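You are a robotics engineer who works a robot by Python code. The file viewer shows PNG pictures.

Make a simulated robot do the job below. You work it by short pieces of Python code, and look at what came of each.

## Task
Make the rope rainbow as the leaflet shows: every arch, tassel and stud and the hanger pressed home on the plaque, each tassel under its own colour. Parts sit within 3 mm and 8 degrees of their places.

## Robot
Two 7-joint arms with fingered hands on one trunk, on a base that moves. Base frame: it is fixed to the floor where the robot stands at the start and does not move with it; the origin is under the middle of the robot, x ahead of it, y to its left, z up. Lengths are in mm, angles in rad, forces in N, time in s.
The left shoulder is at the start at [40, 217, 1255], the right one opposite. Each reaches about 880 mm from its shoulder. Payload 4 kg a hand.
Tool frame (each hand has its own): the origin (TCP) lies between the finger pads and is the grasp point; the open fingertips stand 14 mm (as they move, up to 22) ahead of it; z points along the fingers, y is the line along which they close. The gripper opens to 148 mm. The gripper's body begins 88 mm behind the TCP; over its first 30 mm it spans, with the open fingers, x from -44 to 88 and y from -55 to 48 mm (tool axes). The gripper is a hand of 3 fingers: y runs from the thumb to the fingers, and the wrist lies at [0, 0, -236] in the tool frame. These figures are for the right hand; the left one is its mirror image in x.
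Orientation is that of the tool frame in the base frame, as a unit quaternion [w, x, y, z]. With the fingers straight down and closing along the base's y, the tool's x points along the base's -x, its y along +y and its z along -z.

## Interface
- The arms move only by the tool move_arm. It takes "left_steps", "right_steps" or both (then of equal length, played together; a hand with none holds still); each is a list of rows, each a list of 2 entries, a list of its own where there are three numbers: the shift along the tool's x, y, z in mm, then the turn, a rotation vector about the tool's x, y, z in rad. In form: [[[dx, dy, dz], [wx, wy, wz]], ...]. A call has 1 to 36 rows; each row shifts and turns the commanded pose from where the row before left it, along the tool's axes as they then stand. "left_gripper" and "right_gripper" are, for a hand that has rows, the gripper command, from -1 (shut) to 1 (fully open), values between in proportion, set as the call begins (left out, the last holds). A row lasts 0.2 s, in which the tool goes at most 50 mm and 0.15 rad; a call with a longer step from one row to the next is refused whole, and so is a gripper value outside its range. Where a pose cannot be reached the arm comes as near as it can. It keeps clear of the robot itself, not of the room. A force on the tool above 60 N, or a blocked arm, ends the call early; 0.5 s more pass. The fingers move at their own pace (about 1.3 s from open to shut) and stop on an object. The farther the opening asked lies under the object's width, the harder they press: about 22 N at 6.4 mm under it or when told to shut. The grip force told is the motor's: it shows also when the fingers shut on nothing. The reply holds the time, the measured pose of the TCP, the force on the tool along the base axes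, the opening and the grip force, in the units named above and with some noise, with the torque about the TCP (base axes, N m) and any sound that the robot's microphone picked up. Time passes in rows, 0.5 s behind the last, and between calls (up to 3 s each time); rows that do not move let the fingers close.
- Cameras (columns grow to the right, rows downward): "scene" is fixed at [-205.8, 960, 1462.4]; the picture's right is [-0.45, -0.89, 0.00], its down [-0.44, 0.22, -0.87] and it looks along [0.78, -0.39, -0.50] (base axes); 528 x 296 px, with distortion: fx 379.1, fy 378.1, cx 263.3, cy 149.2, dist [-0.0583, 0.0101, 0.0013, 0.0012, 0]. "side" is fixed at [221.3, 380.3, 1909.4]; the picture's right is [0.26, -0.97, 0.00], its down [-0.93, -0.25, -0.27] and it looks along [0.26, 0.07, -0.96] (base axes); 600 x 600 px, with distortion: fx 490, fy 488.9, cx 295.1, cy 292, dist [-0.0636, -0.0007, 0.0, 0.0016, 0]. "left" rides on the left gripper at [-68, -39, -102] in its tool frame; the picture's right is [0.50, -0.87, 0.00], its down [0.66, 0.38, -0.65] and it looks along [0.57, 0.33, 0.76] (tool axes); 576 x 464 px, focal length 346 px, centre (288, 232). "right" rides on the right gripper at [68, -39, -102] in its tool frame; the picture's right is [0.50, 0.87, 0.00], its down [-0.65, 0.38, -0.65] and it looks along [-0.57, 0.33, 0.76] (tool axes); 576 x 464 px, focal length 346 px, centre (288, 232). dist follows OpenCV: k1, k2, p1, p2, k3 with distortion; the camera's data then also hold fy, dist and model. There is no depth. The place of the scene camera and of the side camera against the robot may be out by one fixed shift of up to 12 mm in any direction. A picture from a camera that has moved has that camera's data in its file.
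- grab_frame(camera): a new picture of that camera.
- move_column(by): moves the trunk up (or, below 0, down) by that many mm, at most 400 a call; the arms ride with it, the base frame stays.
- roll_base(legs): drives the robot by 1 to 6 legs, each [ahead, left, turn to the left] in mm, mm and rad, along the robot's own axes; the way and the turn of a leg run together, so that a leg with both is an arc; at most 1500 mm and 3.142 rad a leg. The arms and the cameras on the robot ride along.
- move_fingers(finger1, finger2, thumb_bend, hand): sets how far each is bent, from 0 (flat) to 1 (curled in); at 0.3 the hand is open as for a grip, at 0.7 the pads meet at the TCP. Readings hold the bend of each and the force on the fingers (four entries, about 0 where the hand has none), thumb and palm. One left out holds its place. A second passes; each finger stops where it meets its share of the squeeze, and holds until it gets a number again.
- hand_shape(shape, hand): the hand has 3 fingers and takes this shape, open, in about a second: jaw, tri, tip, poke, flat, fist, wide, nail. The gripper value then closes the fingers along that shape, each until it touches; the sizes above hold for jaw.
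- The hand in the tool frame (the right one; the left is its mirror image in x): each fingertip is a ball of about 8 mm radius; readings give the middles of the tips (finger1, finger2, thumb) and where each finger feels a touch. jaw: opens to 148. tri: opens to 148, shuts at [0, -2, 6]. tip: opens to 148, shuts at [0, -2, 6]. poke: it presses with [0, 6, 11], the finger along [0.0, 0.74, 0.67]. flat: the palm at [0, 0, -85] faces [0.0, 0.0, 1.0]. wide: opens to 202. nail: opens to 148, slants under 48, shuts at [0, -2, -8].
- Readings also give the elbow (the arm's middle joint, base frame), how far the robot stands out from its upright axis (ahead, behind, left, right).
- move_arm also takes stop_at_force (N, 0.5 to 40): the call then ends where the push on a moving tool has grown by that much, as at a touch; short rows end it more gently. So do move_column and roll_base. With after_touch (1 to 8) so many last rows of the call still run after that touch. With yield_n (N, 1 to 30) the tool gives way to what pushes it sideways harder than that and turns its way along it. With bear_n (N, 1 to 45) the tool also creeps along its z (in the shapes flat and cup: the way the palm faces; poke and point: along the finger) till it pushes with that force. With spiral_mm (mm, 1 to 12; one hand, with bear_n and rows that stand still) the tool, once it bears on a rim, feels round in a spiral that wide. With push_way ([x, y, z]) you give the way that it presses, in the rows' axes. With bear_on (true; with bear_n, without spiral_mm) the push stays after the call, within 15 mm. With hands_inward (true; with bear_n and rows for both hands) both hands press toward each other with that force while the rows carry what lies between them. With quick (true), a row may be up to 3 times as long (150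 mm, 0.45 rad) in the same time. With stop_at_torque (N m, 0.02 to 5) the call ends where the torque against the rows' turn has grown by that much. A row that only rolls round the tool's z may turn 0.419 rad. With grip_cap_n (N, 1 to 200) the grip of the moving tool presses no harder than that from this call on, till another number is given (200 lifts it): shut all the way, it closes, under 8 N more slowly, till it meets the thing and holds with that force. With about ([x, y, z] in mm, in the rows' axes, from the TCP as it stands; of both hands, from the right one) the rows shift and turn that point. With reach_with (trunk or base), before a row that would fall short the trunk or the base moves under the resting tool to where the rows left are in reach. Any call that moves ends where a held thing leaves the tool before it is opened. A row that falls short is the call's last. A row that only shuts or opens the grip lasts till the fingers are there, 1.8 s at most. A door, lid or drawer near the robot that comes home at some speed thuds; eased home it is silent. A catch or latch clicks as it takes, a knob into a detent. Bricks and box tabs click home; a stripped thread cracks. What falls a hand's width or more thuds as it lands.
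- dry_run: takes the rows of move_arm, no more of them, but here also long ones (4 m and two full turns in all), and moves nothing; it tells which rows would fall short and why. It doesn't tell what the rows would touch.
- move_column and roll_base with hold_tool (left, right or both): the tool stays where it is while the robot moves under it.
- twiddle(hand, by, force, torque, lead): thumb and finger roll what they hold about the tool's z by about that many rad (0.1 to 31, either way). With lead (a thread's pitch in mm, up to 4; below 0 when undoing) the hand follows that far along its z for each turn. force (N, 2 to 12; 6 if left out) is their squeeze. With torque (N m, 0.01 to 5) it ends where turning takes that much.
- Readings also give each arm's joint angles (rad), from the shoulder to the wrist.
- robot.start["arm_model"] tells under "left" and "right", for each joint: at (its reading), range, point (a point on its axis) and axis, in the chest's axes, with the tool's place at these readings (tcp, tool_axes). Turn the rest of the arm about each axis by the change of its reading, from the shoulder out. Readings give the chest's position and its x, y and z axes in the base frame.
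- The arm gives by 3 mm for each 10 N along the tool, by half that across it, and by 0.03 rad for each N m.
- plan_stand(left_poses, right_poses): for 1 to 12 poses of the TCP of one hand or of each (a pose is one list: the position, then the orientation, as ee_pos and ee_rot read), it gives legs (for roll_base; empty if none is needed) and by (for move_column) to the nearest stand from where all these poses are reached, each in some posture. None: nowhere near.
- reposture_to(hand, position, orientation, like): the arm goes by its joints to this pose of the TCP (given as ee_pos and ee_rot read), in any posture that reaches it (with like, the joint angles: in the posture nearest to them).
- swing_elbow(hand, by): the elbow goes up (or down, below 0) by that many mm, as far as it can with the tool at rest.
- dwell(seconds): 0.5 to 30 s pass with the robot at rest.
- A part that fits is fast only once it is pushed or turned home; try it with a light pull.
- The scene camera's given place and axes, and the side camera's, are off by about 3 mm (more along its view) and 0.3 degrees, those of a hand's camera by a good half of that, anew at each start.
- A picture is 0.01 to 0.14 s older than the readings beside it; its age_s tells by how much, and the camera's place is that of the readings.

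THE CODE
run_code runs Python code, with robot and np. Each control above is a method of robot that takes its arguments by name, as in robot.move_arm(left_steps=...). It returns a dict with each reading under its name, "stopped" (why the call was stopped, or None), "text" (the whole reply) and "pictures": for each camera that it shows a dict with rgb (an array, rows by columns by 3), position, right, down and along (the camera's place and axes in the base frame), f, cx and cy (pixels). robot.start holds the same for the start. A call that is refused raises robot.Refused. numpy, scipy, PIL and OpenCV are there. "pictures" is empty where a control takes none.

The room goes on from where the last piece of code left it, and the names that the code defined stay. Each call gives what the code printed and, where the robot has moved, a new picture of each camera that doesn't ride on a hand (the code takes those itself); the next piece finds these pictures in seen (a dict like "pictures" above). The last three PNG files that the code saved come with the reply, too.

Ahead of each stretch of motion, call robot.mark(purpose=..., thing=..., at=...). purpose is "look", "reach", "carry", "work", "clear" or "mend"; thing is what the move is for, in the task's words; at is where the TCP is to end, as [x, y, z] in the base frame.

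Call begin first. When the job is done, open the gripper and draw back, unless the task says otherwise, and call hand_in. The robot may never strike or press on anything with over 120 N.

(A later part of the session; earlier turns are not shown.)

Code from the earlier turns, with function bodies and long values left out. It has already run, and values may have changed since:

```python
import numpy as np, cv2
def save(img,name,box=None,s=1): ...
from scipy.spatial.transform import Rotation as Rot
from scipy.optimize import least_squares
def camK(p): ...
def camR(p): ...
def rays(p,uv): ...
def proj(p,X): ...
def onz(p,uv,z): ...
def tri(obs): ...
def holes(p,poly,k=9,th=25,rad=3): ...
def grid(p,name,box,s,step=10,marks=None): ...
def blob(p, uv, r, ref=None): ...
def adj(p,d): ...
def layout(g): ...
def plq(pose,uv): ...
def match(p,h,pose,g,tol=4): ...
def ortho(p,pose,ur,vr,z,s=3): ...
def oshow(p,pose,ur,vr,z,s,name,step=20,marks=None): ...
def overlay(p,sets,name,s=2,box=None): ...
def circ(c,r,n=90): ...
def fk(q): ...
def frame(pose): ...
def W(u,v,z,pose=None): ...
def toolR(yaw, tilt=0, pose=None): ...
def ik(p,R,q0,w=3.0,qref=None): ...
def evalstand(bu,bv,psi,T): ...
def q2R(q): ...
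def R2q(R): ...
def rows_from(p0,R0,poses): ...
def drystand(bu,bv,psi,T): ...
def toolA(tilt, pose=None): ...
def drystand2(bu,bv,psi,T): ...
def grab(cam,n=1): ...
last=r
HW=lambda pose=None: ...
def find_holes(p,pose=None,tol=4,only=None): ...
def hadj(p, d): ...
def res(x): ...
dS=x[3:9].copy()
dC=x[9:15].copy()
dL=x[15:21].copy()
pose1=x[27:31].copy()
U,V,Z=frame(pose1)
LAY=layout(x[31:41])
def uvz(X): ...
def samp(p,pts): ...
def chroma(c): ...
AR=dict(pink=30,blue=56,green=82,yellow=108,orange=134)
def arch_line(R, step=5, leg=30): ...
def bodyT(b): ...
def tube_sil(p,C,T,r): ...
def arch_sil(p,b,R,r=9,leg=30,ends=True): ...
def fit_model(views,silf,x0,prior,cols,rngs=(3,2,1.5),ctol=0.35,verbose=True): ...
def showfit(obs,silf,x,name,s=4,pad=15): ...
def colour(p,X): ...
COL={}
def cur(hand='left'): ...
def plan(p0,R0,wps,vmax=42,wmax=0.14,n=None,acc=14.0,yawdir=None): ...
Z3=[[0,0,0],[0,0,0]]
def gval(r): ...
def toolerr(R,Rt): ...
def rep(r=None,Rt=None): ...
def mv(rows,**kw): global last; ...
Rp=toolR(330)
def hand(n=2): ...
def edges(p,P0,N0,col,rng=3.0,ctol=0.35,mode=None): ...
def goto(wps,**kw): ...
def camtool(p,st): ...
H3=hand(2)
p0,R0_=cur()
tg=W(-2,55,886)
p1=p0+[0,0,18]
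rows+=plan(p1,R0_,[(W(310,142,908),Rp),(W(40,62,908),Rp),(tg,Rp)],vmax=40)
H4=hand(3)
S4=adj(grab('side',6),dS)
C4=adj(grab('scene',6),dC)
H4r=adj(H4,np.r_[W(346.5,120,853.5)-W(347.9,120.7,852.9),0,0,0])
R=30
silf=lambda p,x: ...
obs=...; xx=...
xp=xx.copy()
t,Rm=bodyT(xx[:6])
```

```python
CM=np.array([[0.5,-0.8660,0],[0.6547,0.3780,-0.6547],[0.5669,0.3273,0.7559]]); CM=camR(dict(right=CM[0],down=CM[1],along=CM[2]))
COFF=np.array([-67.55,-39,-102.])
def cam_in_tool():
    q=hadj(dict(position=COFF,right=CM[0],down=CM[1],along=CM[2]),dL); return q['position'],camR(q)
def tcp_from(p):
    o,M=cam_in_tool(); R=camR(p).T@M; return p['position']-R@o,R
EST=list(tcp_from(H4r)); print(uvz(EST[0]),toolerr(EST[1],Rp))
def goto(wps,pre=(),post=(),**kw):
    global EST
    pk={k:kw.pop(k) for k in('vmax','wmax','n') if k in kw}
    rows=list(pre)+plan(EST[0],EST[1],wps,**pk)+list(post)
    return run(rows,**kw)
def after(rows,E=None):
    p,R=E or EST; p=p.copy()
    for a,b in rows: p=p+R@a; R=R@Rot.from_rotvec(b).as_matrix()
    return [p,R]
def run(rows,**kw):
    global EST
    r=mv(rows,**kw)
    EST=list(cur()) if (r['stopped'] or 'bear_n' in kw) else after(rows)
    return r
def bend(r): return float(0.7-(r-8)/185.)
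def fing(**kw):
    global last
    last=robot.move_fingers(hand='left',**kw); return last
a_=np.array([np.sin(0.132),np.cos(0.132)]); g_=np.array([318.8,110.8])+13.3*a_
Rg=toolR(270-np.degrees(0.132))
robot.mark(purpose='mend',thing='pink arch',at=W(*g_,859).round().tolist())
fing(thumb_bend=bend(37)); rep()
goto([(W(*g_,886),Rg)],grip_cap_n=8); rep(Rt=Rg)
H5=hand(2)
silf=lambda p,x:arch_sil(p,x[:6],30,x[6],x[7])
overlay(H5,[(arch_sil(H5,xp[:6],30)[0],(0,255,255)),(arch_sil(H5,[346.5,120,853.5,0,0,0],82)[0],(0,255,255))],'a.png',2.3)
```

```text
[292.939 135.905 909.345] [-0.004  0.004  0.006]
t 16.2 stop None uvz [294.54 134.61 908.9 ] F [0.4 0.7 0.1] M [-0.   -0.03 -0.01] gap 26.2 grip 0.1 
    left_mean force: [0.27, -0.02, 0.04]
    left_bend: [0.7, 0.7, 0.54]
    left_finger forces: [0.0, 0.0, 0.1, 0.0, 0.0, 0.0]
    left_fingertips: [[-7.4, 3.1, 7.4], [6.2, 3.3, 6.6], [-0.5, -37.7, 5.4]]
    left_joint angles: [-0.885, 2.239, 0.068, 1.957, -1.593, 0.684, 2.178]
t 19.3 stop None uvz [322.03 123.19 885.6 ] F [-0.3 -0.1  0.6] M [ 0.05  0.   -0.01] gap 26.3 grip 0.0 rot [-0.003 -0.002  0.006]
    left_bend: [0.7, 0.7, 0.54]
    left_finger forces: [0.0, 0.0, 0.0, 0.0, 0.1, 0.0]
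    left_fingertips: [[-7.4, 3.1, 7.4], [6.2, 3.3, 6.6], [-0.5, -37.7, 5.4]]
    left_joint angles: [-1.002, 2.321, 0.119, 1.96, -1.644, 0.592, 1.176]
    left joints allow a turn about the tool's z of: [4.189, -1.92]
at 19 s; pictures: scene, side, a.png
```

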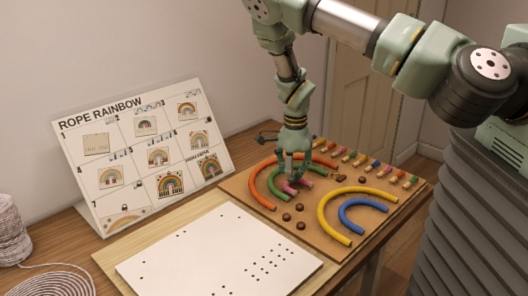

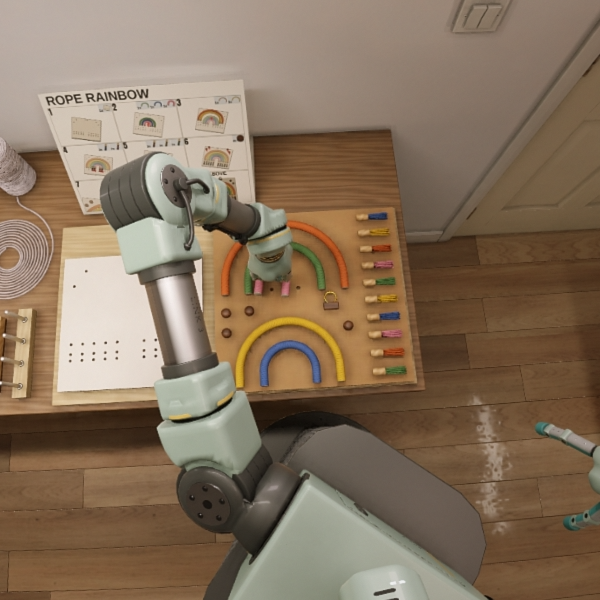

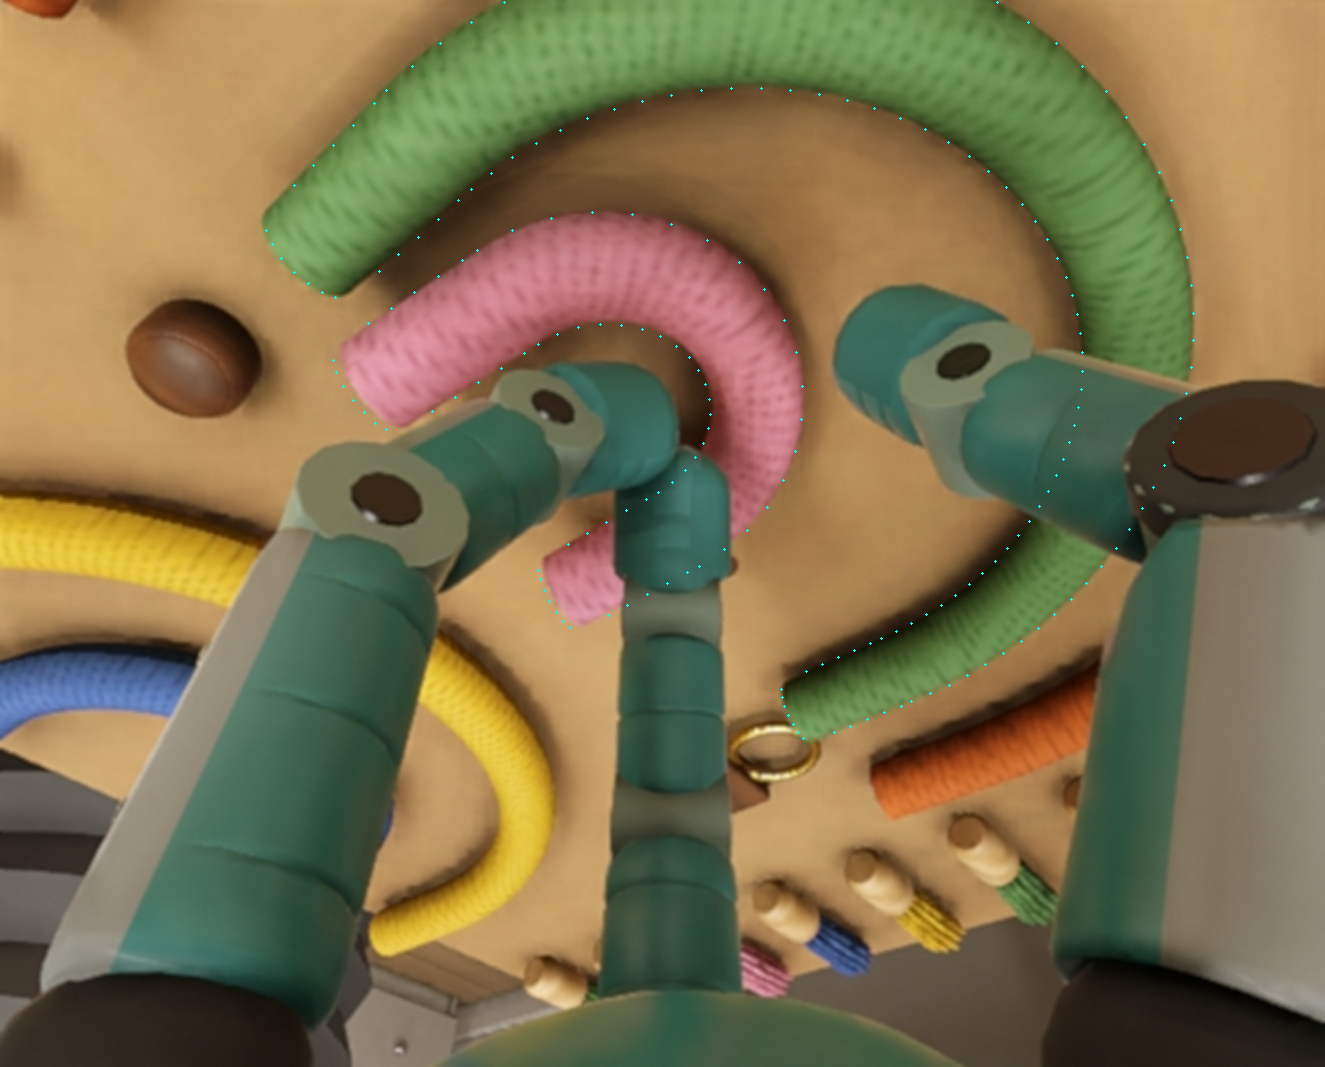

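```python
MAP={'green':[346.5,120,853.5,0,0,0],'orange':[346.5,120,853.5,0,0,0],'yellow':[346.5,-85,853.5,0,0,0],'blue':[346.5,-85,853.5,0,0,0]}
def register(p,arches=(),use_holes=False,prior=(1.2,1.2,1.2,.002,.002,.002),verbose=True,extra=None):
    x=np.zeros(6); prior=np.array(prior)
    for rng in(3,2,1.5):
        q=adj(p,x); obs=[]
        for n in arches:
            X,T,C=arch_sil(q,MAP[n],AR[n]); P0=proj(q,X); tt=proj(q,X+0.2*T)-P0; tt/=np.linalg.norm(tt,axis=1,keepdims=True)+1e-9
            N=np.c_[-tt[:,1],tt[:,0]]; N*=np.sign(((P0-proj(q,C))*N).sum(1))[:,None]
            off,ok=edges(q,P0,N,COL[n],rng*2); ok&=((X-q['position'])@camR(q)[2])>20
            if ok.any(): obs.append((X[ok],(P0+N*off[:,None])[ok],N[ok]))
        hm=find_holes(q,tol=3*rng,only=use_holes if isinstance(use_holes,(list,set)) else None) if use_holes else {}
        HX=plq(pose1,[LAY[n] for n in hm]) if hm else None
        def f(x):
            q=adj(p,x); r=[((proj(q,X)-E)*N).sum(1)/0.5 for X,E,N in obs]
            if hm: r.append(((proj(q,HX)-np.array(list(hm.values())))/0.15).ravel())
            if extra: r.append(extra(q))
            return np.concatenate(r+[np.zeros(1)])
        s=least_squares(lambda x:np.r_[np.sign(f(x))*np.sqrt(np.log1p(f(x)**2)),x/prior],x,x_scale=prior); x=s.x
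    q=adj(p,x); B=np.c_[U,V,Z]
    if verbose: print('reg n',[len(o[0]) for o in obs],len(hm),'med',np.median(np.abs(f(x))).round(2),'d',x[:3]@B,x[3:]@B,'sd',np.sqrt(np.diag(np.linalg.inv(s.jac.T@s.jac)))[:3],'tcp',uvz(tcp_from(q)[0]),'est',uvz(EST[0]))
    return q
H4r=register(H4,['green','orange','yellow']); H5r=register(H5,['green','orange','yellow'])
silf=lambda p,x:arch_sil(p,x[:6],30,x[6],x[7])
xx,obs=fit_model([H4r,H5r],silf,np.r_[xp[:6],9,30],[5,5,5,.1,.05,.1,.3,.3],[COL['pink']]*2); xp=xx.copy()
t,Rm=bodyT(xx[:6])
for nm,l in(('apex',[0,30,0]),('pegL',[-30,-20,0]),('pegR',[30,-20,0])): print(nm,uvz(t+Rm@l))
showfit(obs,silf,xx,'a.png')
```

```text
reg n [64, 49, 13] 0 med 0.24 d [-1.314 -0.747 -0.007] [ 0.002 -0.001  0.001] sd [0.238 0.16  0.166] tcp [293.071 136.101 908.86 ] est [320.551 123.984 886.   ]
reg n [78, 13, 25] 0 med 0.36 d [ 0.575  0.095 -0.243] [ 0.001  0.    -0.001] sd [0.219 0.124 0.128] tcp [321.821 123.995 886.663] est [320.551 123.984 886.   ]
  n [38, 49] med 0.58 x [319.516 111.07  859.803  -0.174   0.007  -0.129   8.651  29.766] sd [0.08  0.067 0.159 0.004 0.003 0.002 0.037 0.086]
apex [323.351 140.365 854.599]
pegL [287.21   95.413 863.152]
pegR [346.708  87.667 863.393]
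at 19 s; pictures: a.png
```

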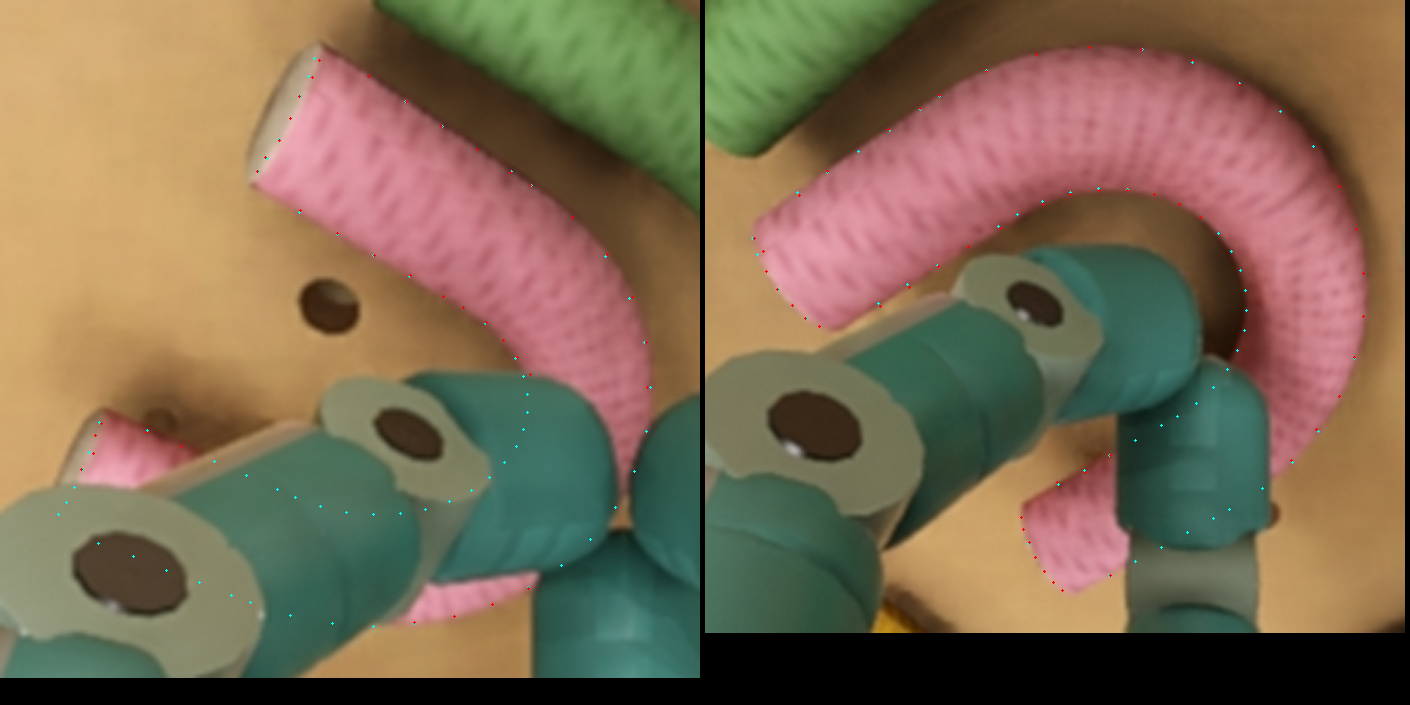

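```python
EST=list(tcp_from(H5r))
a_=np.array([np.sin(0.129),np.cos(0.129)]); g_=xp[:2]+13.2*a_; Rg=toolR(270-np.degrees(0.129))
rows=plan(EST[0],EST[1],[(W(*g_,864),Rg)],vmax=10)+[[[0,0,1.5],[0,0,0]]]*5
run(rows,stop_at_force=2.5); rep(Rt=Rg)
H6=hand(2); H6r=register(H6,['green','orange','yellow'])
overlay(H6r,[(arch_sil(H6r,xp[:6],30)[0],(0,255,255))],'a.png',2.3)
```

```text
t 21.1 stop stopped in row 5 (left hand): the force on the tool changed by as much as was asked; the commanded pose now lies on the row's line, as far along as the tool got uvz [320.83 124.34 863.2 ] F [ 0.8 -0.5  0.9] M [-0.03  0.03  0.  ] gap 26.2 grip 0.5 rot [-0.003 -0.002  0.003]
    left_bend: [0.7, 0.7, 0.54]
    left_finger forces: [1.2, 0.3, 0.0, 0.0, 0.0, 0.0]
    left_fingertips: [[-7.4, 3.1, 7.4], [6.1, 2.0, 7.5], [-0.5, -37.7, 5.4]]
    left_touch: [[-24.2, 12.2, -1.3], [23.6, 11.3, -0.5], -]
    left_joint angles: [-1.08, 2.328, 0.138, 1.93, -1.684, 0.552, 1.23]
    left joints allow a turn about the tool's z of: [4.189, -1.745]
    stopped in row 5 (left hand): the force on the tool changed by as much as was asked; the commanded pose now lies on the row's line, as far along as the tool got
reg n [64, 8, 25] 0 med 0.42 d [ 0.154 -0.488  0.905] [ 0.002  0.001 -0.   ] sd [0.156 0.097 0.113] tcp [321.386 123.559 864.336] est [320.833 124.341 863.2  ]
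at 21 s; pictures: scene, side, a.png
```

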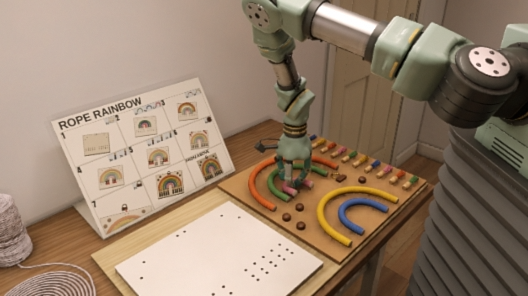

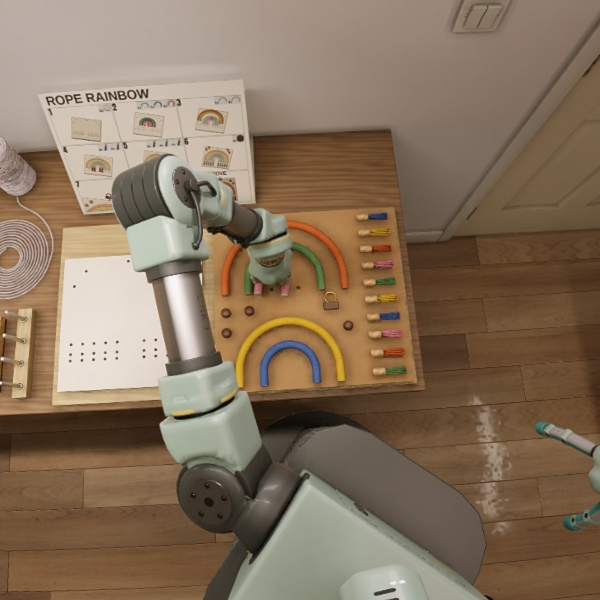

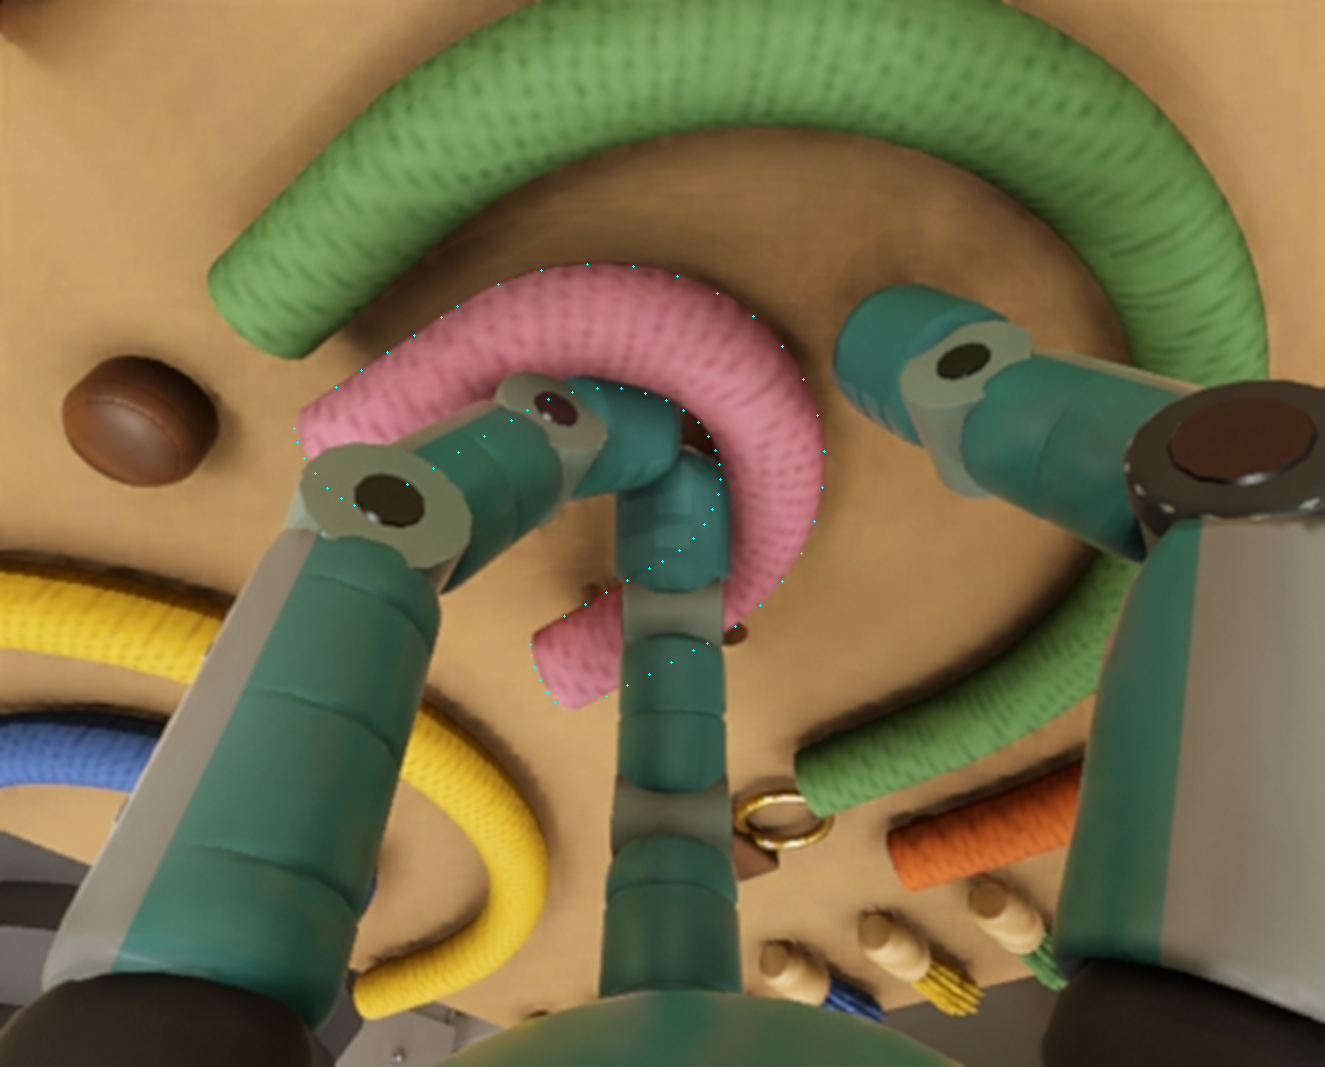

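```python
EST=list(tcp_from(H6r))
piv=EST[0]+EST[1]@[0,3,7.4]; Rg2=toolR(270-np.degrees(0.129),-8.5)
p2=piv-Rg2@[0,3,7.4]+[0,0,-0.8]+0.5*(a_[0]*U+a_[1]*V)
goto([(p2,Rg2)],n=4,stop_at_force=4); rep(Rt=Rg2)
fing(thumb_bend=0.7); rep(Rt=Rg2)
H7=hand(2); H7r=register(H7,['green','orange','yellow'])
xx,obs=fit_model([H7r],silf,np.r_[xp[:6],8.8,30],[3,3,2,.1,.05,.1,.2,.2],[COL['pink']])
overlay(H7r,[(arch_sil(H7r,xx[:6],30)[0],(0,255,255))],'a.png',2.3)
```

```text
t 21.9 stop stopped in row 2 (left hand): the held thing left the tool; the commanded pose is now the measured one uvz [320.93 124.31 863.1 ] F [0.4 1.4 0.4] M [ 0.    0.01 -0.01] gap 25.8 grip 0.2 rot [ 0.141 -0.016 -0.001]
    left_bend: [0.7, 0.7, 0.53]
    left_finger forces: [0.6, 0.3, 0.0, 0.1, 0.0, 0.0]
    left_fingertips: [[-7.4, 3.1, 7.4], [6.1, 2.0, 7.5], [-0.5, -37.7, 5.4]]
    left_touch: [[-25.3, 11.4, -0.2], -, -]
    left_joint angles: [-1.08, 2.335, 0.134, 1.925, -1.665, 0.546, 1.215]
    left joints allow a turn about the tool's z of: [4.189, -1.745]
    stopped in row 2 (left hand): the held thing left the tool; the commanded pose is now the measured one
t 23.3 stop None uvz [321.28 124.4  863.4 ] F [0.6 0.8 0.5] M [ 0.04 -0.06  0.01] gap 18.9 grip 0.7 rot [ 0.143 -0.019  0.002]
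    left_mean force: [0.44, -0.06, 0.82]
    left_bend: [0.7, 0.7, 0.63]
    left_finger forces: [0.1, 0.0, 0.0, 0.0, 2.3, 0.0]
    left_fingertips: [[-7.4, 3.1, 7.4], [6.1, 3.1, 6.8], [0.0, -29.9, 10.5]]
    left_touch: [-, -, [-1.8, -22.4, 11.3]]
    left_joint angles: [-1.079, 2.335, 0.133, 1.927, -1.669, 0.545, 1.222]
reg n [73, 5, 25] 0 med 0.42 d [ 0.352 -0.81   0.125] [ 0.003  0.    -0.001] sd [0.165 0.1   0.105] tcp [321.836 123.622 864.476] est [320.927 124.308 863.1  ]
  n [33] med 0.29 x [319.278 108.893 859.151  -0.172   0.004  -0.123   8.78   29.925] sd [0.217 0.27  0.439 0.008 0.008 0.005 0.139 0.183]
at 23 s; pictures: scene, side, a.png
```

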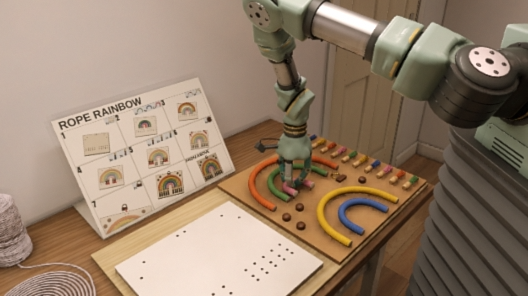

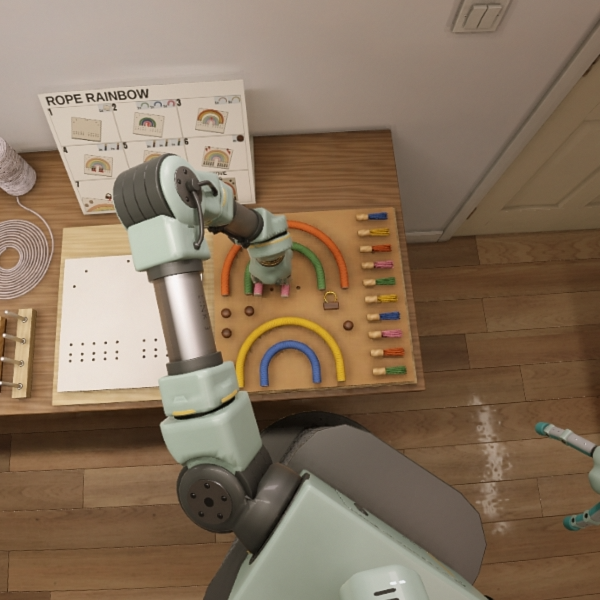

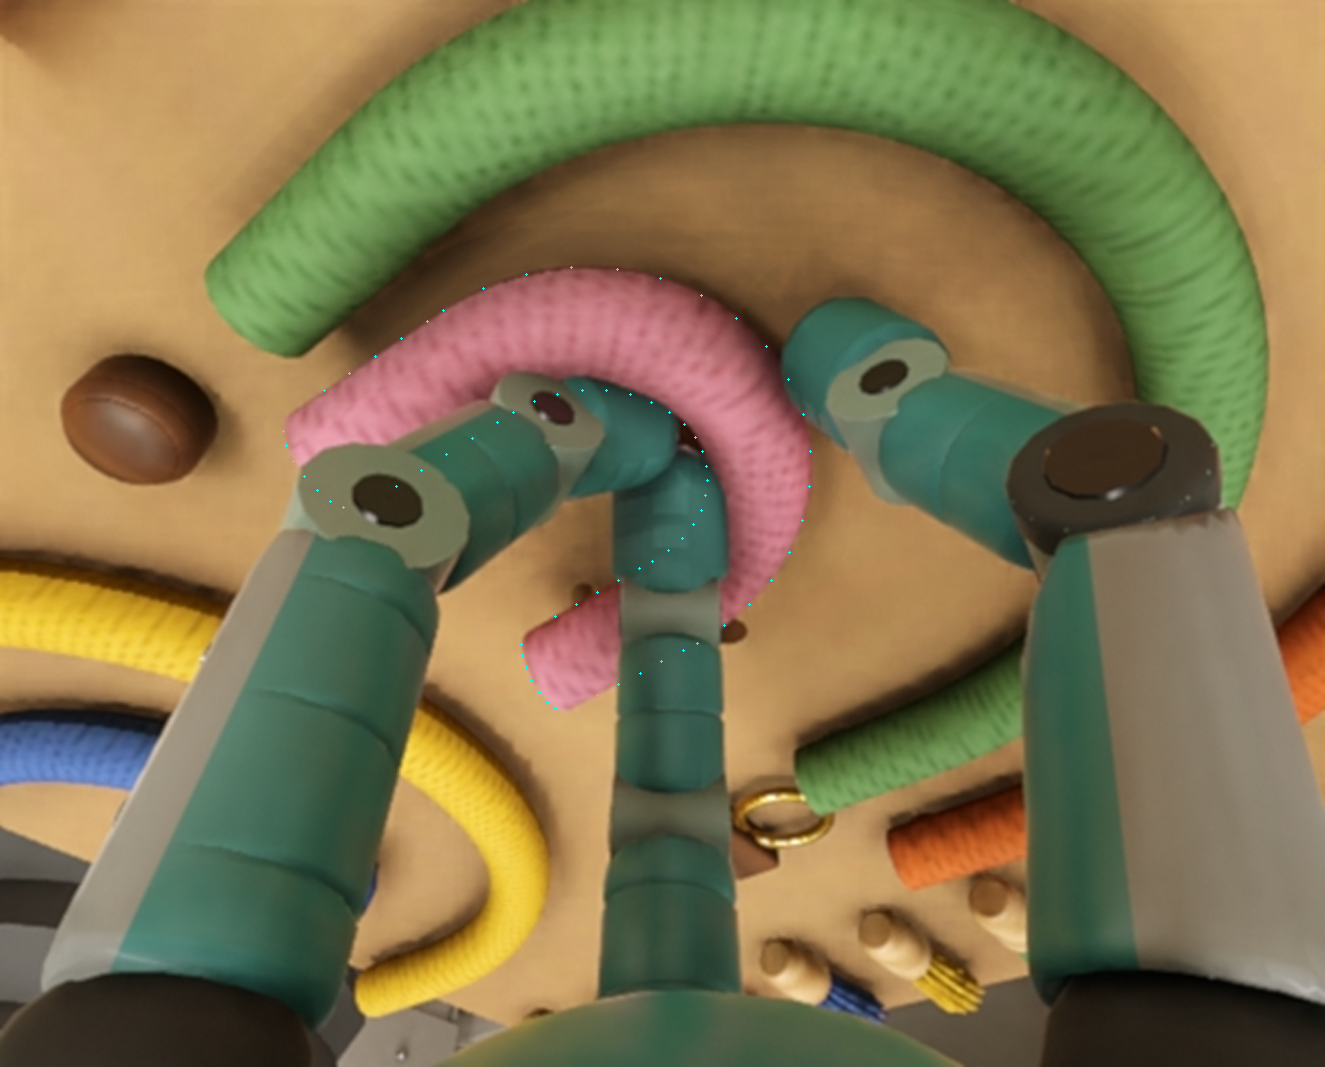

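```python
EST=list(tcp_from(H7r))
run([Z3],left_gripper=-1,grip_cap_n=8); rep()
H8=hand(2); H8r=register(H8,['green','orange','yellow'])
xx,obs=fit_model([H8r],silf,np.r_[xx[:6],8.8,30],[3,3,2,.1,.05,.1,.2,.2],[COL['pink']])
overlay(H8r,[(arch_sil(H8r,xx[:6],30)[0],(0,255,255))],'a.png',2.3)
```

```text
t 23.9 stop None uvz [321.21 124.21 863.2 ] F [0.3 0.1 0.9] M [-0.02  0.01  0.02] gap 6.2 grip 7.6 
    left_mean force: [0.53, -0.22, 1.23]
    left_bend: [0.7, 0.7, 0.64]
    left_finger forces: [0.1, 0.0, 0.0, 0.0, 10.8, 0.2]
    left_fingertips: [[-6.0, 6.1, 6.9], [4.9, 5.5, 7.0], [-0.1, -23.7, 8.7]]
    left_touch: [-, -, [-0.6, -19.0, 10.3]]
    left_joint angles: [-1.08, 2.335, 0.134, 1.927, -1.669, 0.545, 1.22]
    left joints allow a turn about the tool's z of: [4.189, -1.745]
reg n [77, 7, 25] 0 med 0.46 d [ 0.377 -0.753  0.194] [ 0.003  0.    -0.001] sd [0.154 0.094 0.102] tcp [321.756 123.438 864.369] est [321.836 123.622 864.476]
  n [34] med 0.35 x [318.759 104.12  858.929  -0.165   0.004  -0.109   8.891  29.906] sd [0.155 0.168 0.332 0.009 0.007 0.005 0.083 0.182]
at 24 s; pictures: scene, side, a.png
```

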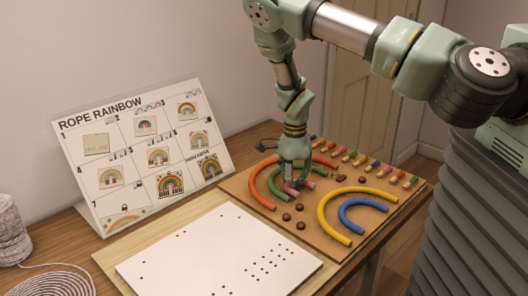

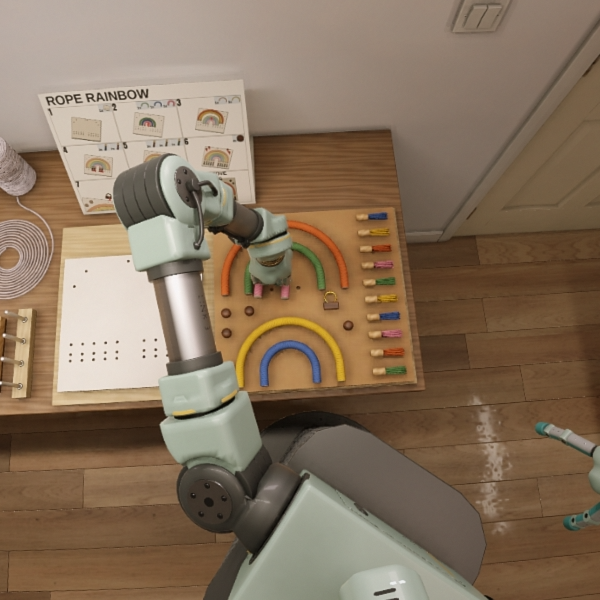

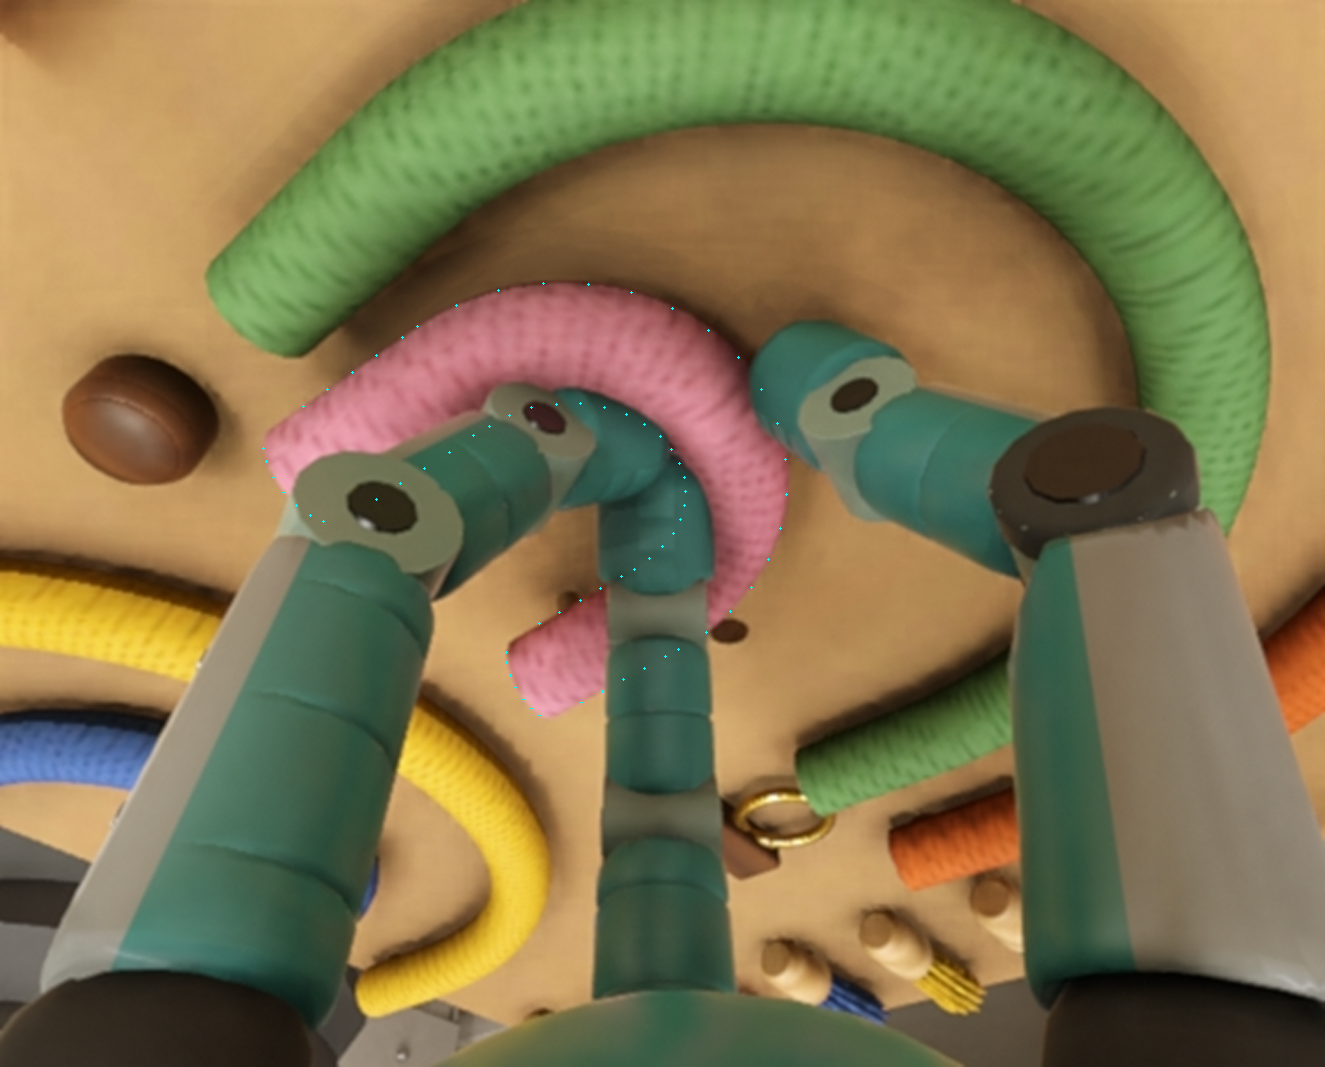

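```python
EST=list(tcp_from(H8r))
def inhand(p,b):
    pt,Rt=tcp_from(p); t,Rm=bodyT(b); return Rt.T@(t-pt),Rt.T@Rm
def frominhand(p,ih):
    pt,Rt=tcp_from(p) if isinstance(p,dict) else p; t=pt+Rt@ih[0]; Rm=Rt@ih[1]
    return np.r_[uvz(t),Rot.from_matrix(np.c_[U,V,Z].T@Rm).as_rotvec()]
def ihprint(ih,R):
    print('  in hand: apex',(ih[0]+ih[1]@[0,R,0]).round(2),'pegs',(ih[0]+ih[1]@[-R,-20,-17.5]).round(2),(ih[0]+ih[1]@[R,-20,-17.5]).round(2))
IH=inhand(H8r,xx[:6]); ihprint(IH,30)
robot.mark(purpose='carry',thing='pink arch',at=W(0,35,885).round().tolist())
goto([(EST[0]+[0,0,28],EST[1])],vmax=10); rep()
H9=hand(2); H9r=register(H9,['green','orange','yellow'])
xx,obs=fit_model([H9r],silf,np.r_[frominhand(H9r,IH),8.8,30],[3,3,2,.1,.05,.1,.2,.2],[COL['pink']]); IH=inhand(H9r,xx[:6]); ihprint(IH,30)
overlay(H9r,[(arch_sil(H9r,xx[:6],30)[0],(0,255,255))],'a.png',2.3)
```

```text
in hand: apex [ -1.07 -10.07  10.35] pegs [-29.91  42.73  19.68] [30.08 41.46 19.36]
t 25.3 stop None uvz [320.11 125.01 892.4 ] F [ 0.5 -0.5  0.2] M [ 0.   -0.02 -0.07] gap 6.4 grip 7.7 
    left_bend: [0.7, 0.7, 0.65]
    left_finger forces: [0.1, 0.0, 0.0, 0.1, 10.9, 0.0]
    left_fingertips: [[-6.4, 4.5, 6.4], [5.1, 4.3, 5.9], [0.0, -21.4, 7.4]]
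    left_touch: [-, -, [-1.7, -17.2, 10.0]]
    left_joint angles: [-0.979, 2.32, 0.106, 1.965, -1.616, 0.599, 1.143]
    left joints allow a turn about the tool's z of: [4.014, -1.92]
reg n [79, 11, 31] 0 med 0.48 d [ 0.808 -0.892  1.59 ] [ 0.003  0.    -0.002] sd [0.192 0.145 0.142] tcp [319.945 123.934 892.675] est [321.756 123.438 892.369]
  n [37] med 0.49 x [317.116 103.894 885.333  -0.135   0.019  -0.101   8.821  29.925] sd [0.158 0.202 0.337 0.007 0.006 0.004 0.089 0.176]
  in hand: apex [-1.07 -9.49 11.39] pegs [-29.81  43.18  21.68] [30.17 41.58 22.41]
at 25 s; pictures: scene, side, a.png
```

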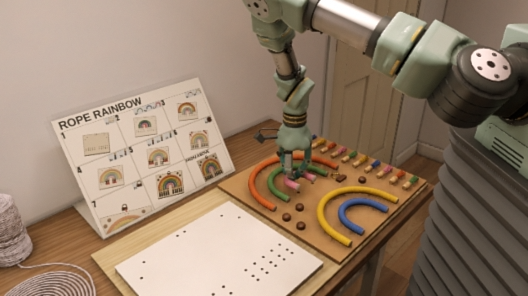

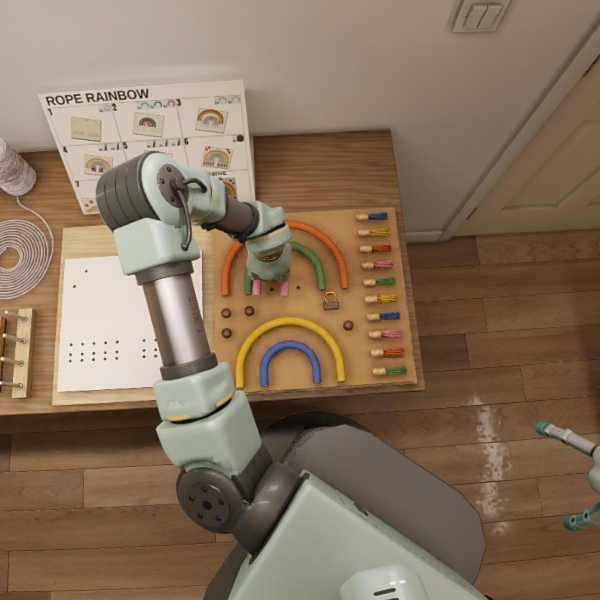

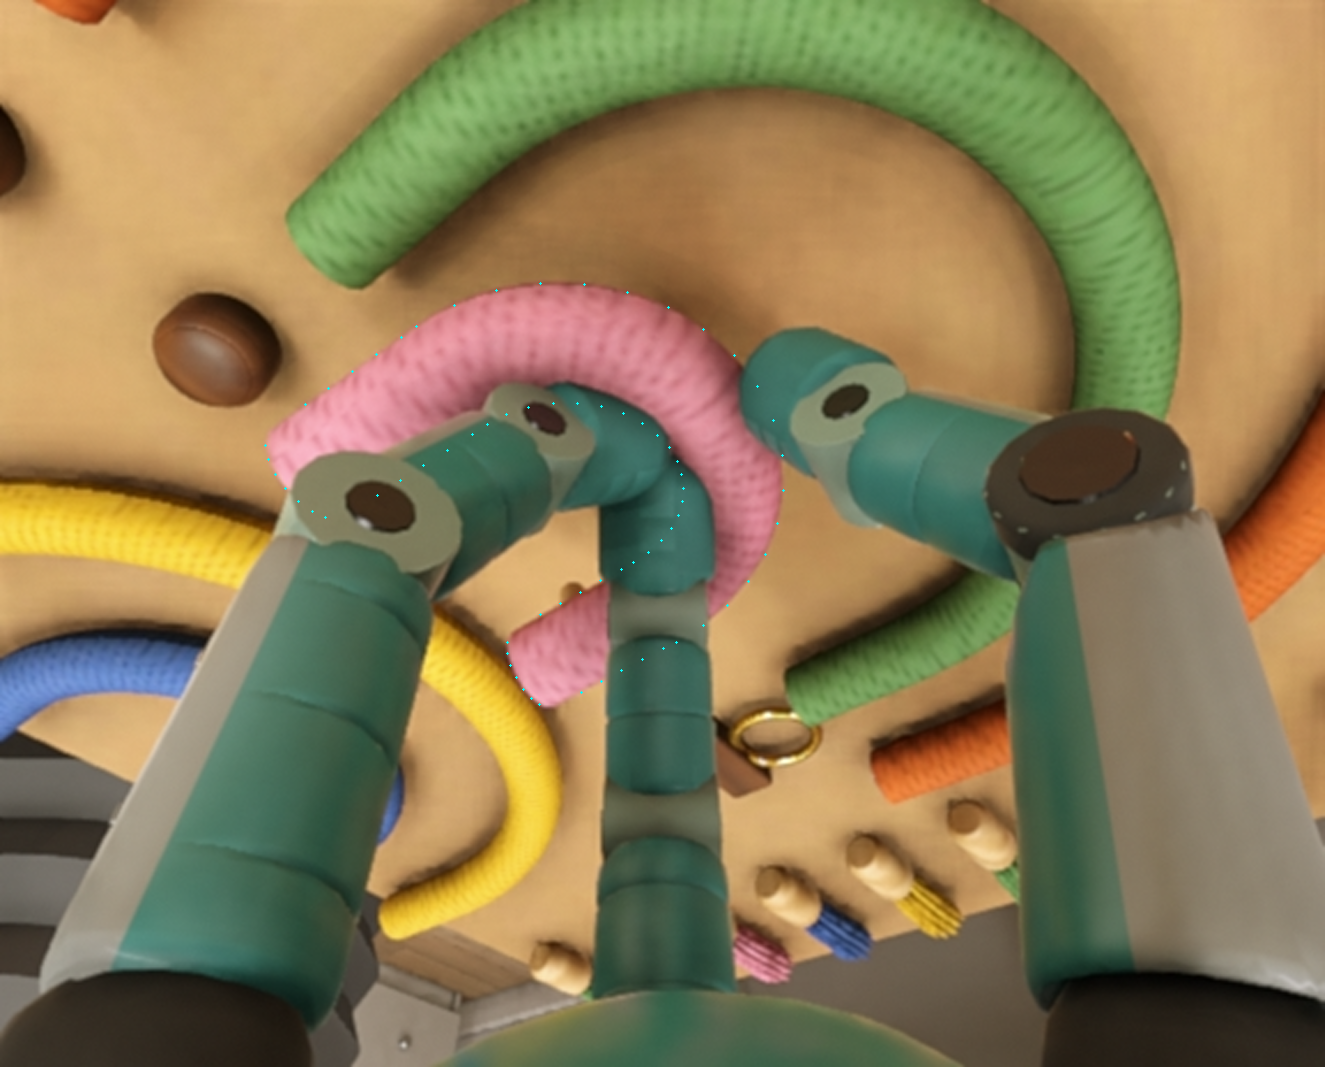

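```python
EST=list(tcp_from(H9r))
last=robot.dwell(seconds=1.5); rep()
H10=hand(2); H10r=register(H10,['green','orange','yellow'])
xx,obs=fit_model([H10r],silf,np.r_[frominhand(H10r,IH),8.8,30],[3,3,2,.1,.05,.1,.2,.2],[COL['pink']]); IH2=inhand(H10r,xx[:6]); ihprint(IH2,30)
overlay(H10r,[(arch_sil(H10r,xx[:6],30)[0],(0,255,255))],'a.png',2.3)
```

```text
t 26.8 stop None uvz [320.83 124.34 892.1 ] F [ 0.1 -0.4  0. ] M [ 0.02 -0.01  0.  ] gap 6.4 grip 7.8 
    left_mean force: [-0.27, 0.1, -0.39]
    left_bend: [0.7, 0.7, 0.65]
    left_finger forces: [0.0, 0.1, 0.1, 0.0, 10.9, 0.0]
    left_fingertips: [[-6.4, 4.5, 6.4], [5.1, 4.3, 5.9], [0.0, -21.4, 7.4]]
    left_touch: [-, -, [-1.4, -16.7, 9.9]]
    left_joint angles: [-0.981, 2.321, 0.106, 1.965, -1.618, 0.599, 1.147]
reg n [76, 14, 35] 0 med 0.42 d [-0.186 -0.544  0.706] [ 0.001  0.001 -0.002] sd [0.17  0.132 0.135] tcp [320.381 123.868 892.088] est [319.945 123.934 892.675]
  n [35] med 0.52 x [317.576 103.762 884.641  -0.134   0.017  -0.101   8.835  29.958] sd [0.156 0.201 0.336 0.007 0.006 0.005 0.086 0.177]
  in hand: apex [-1.06 -9.43 11.47] pegs [-29.72  43.26  21.85] [30.26 41.6  22.49]
at 27 s; pictures: scene, side, a.png
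```

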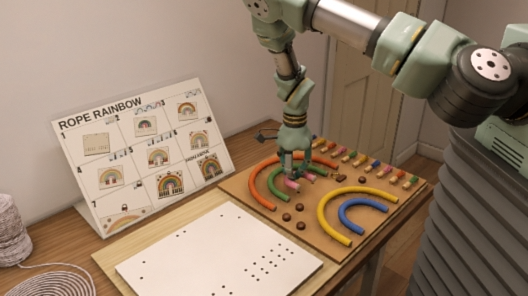

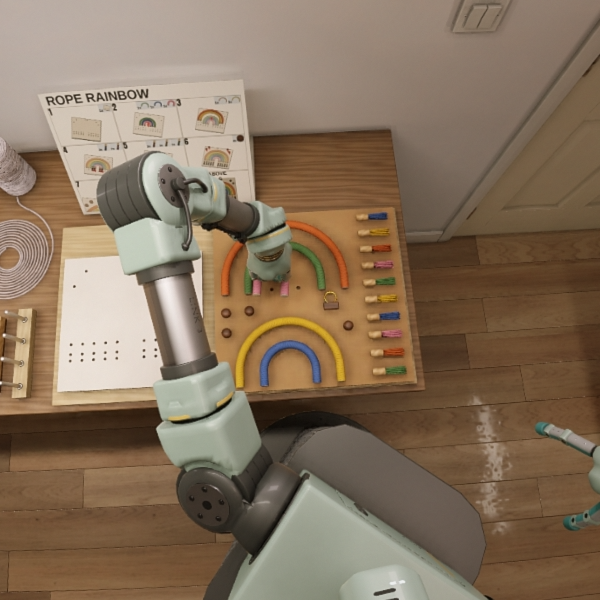

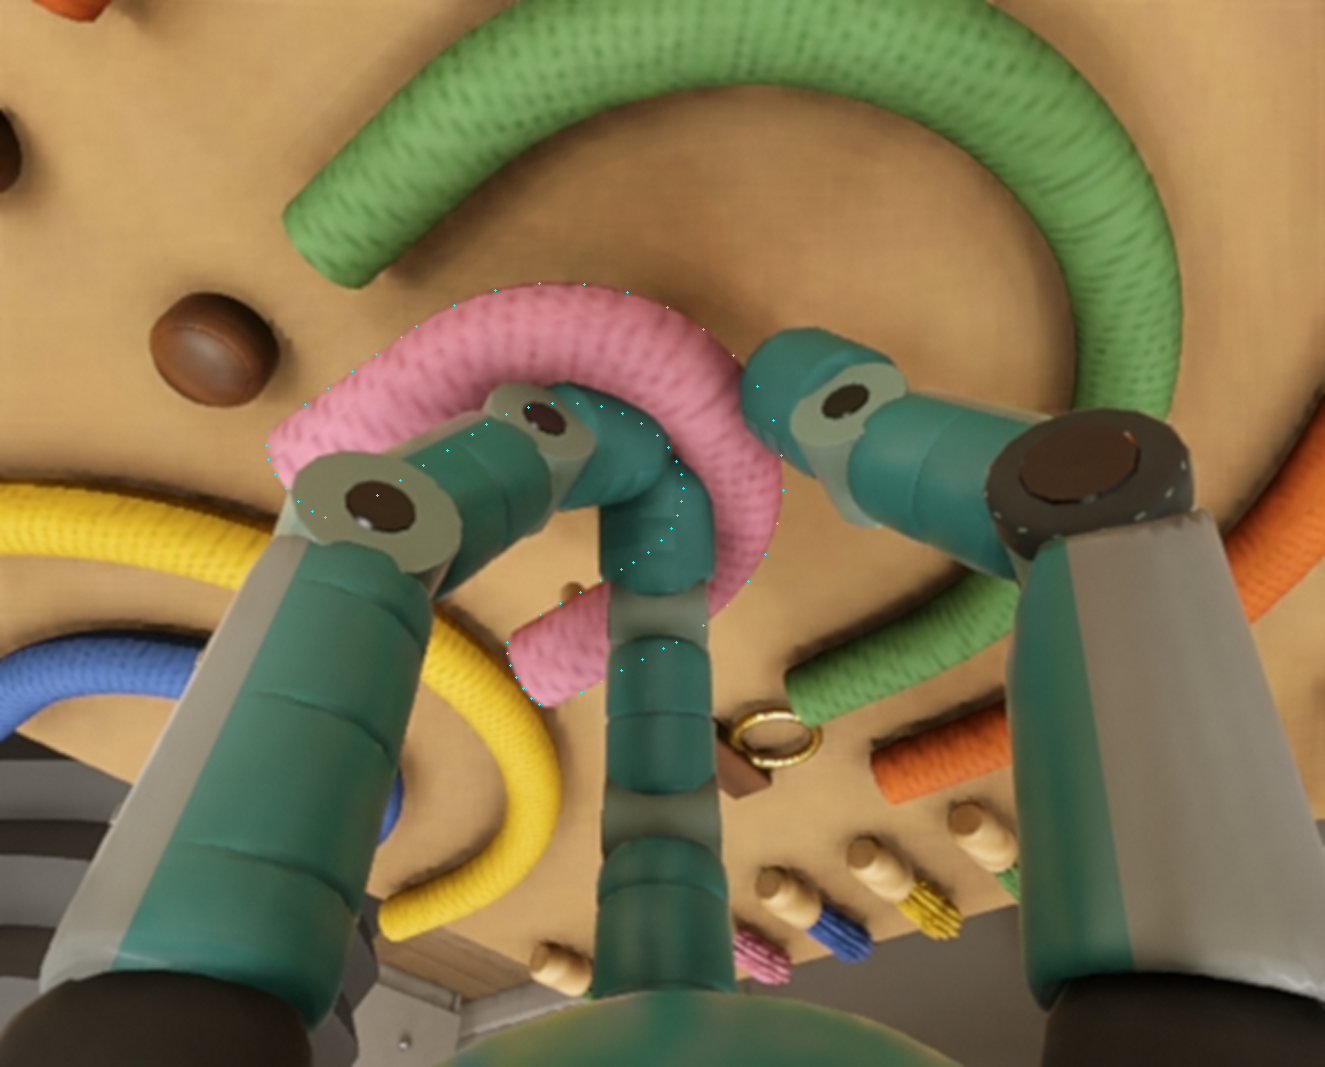

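```python
IH=IH2; EST=list(tcp_from(H10r)); ZP=pose1[2]
def tcp_for(b,ih):
    t,Rm=bodyT(b); Rt=Rm@ih[1].T; return t-Rt@ih[0],Rt
pt,Rt=tcp_for([0,20,ZP+17.5+5,0,0,0],IH); print(uvz(pt))
robot.mark(purpose='carry',thing='pink arch',at=pt.round().tolist())
u0=uvz(EST[0])
goto([(W(u0[0]-15,u0[1]-4,906),EST[1]),(W(60,uvz(pt)[1]+10,904),Rt),(pt,Rt)],vmax=40); rep(Rt=Rt)
H11=hand(2); H11r=register(H11,use_holes=True)
xx,obs=fit_model([H11r],silf,np.r_[frominhand(H11r,IH),8.8,30],[3,3,2,.1,.05,.1,.2,.2],[COL['pink']]); IH2=inhand(H11r,xx[:6]); ihprint(IH2,30)
def pegs(b,R,L=8.5):
    t,Rm=bodyT(b); return np.array([t+Rm@[s*R,-20,-9-L] for s in(-1,1)])
print(uvz(pegs(xx[:6],30)))
overlay(H11r,[(arch_sil(H11r,xx[:6],30)[0],(0,255,255)),(HW(),(255,0,0)),(pegs(xx[:6],30),(0,0,255))],'a.png',2.3)
```

```text
[  0.676  39.1   880.793]
t 29.4 stop None uvz [  2.05  37.98 881.  ] F [-0.3  0.4 -0.1] M [0.01 0.02 0.01] gap 6.4 grip 8.0 rot [ 0.001 -0.004  0.001]
    left_bend: [0.7, 0.7, 0.65]
    left_finger forces: [0.0, 0.1, 0.0, 0.0, 10.9, 0.0]
    left_fingertips: [[-5.7, 5.3, 6.7], [5.1, 4.3, 5.9], [0.4, -21.0, 7.6]]
    left_touch: [-, -, [0.5, -17.1, 9.2]]
    left_joint angles: [0.007, 2.028, -1.372, 2.021, -2.309, 0.115, 1.389]
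    left joints allow a turn about the tool's z of: [4.887, -3.491]
reg n [] 6 med 0.44 d [0.085 0.44  0.657] [ 0.001 -0.001 -0.001] sd [0.43  0.297 0.304] tcp [  2.658  37.989 881.265] est [  0.676  39.1   880.793]
  n [37] med 0.28 x [  1.857  19.152 868.645   0.056  -0.039   0.018   8.784  30.067] sd [0.17  0.154 0.344 0.008 0.006 0.004 0.086 0.172]
  in hand: apex [-1.75 -9.52 12.3 ] pegs [-28.97  43.    26.66] [30.94 40.19 25.18]
[[-27.074  -0.313 848.887]
 [ 32.872   0.675 851.241]]
at 29 s; pictures: scene, side, a.png
```

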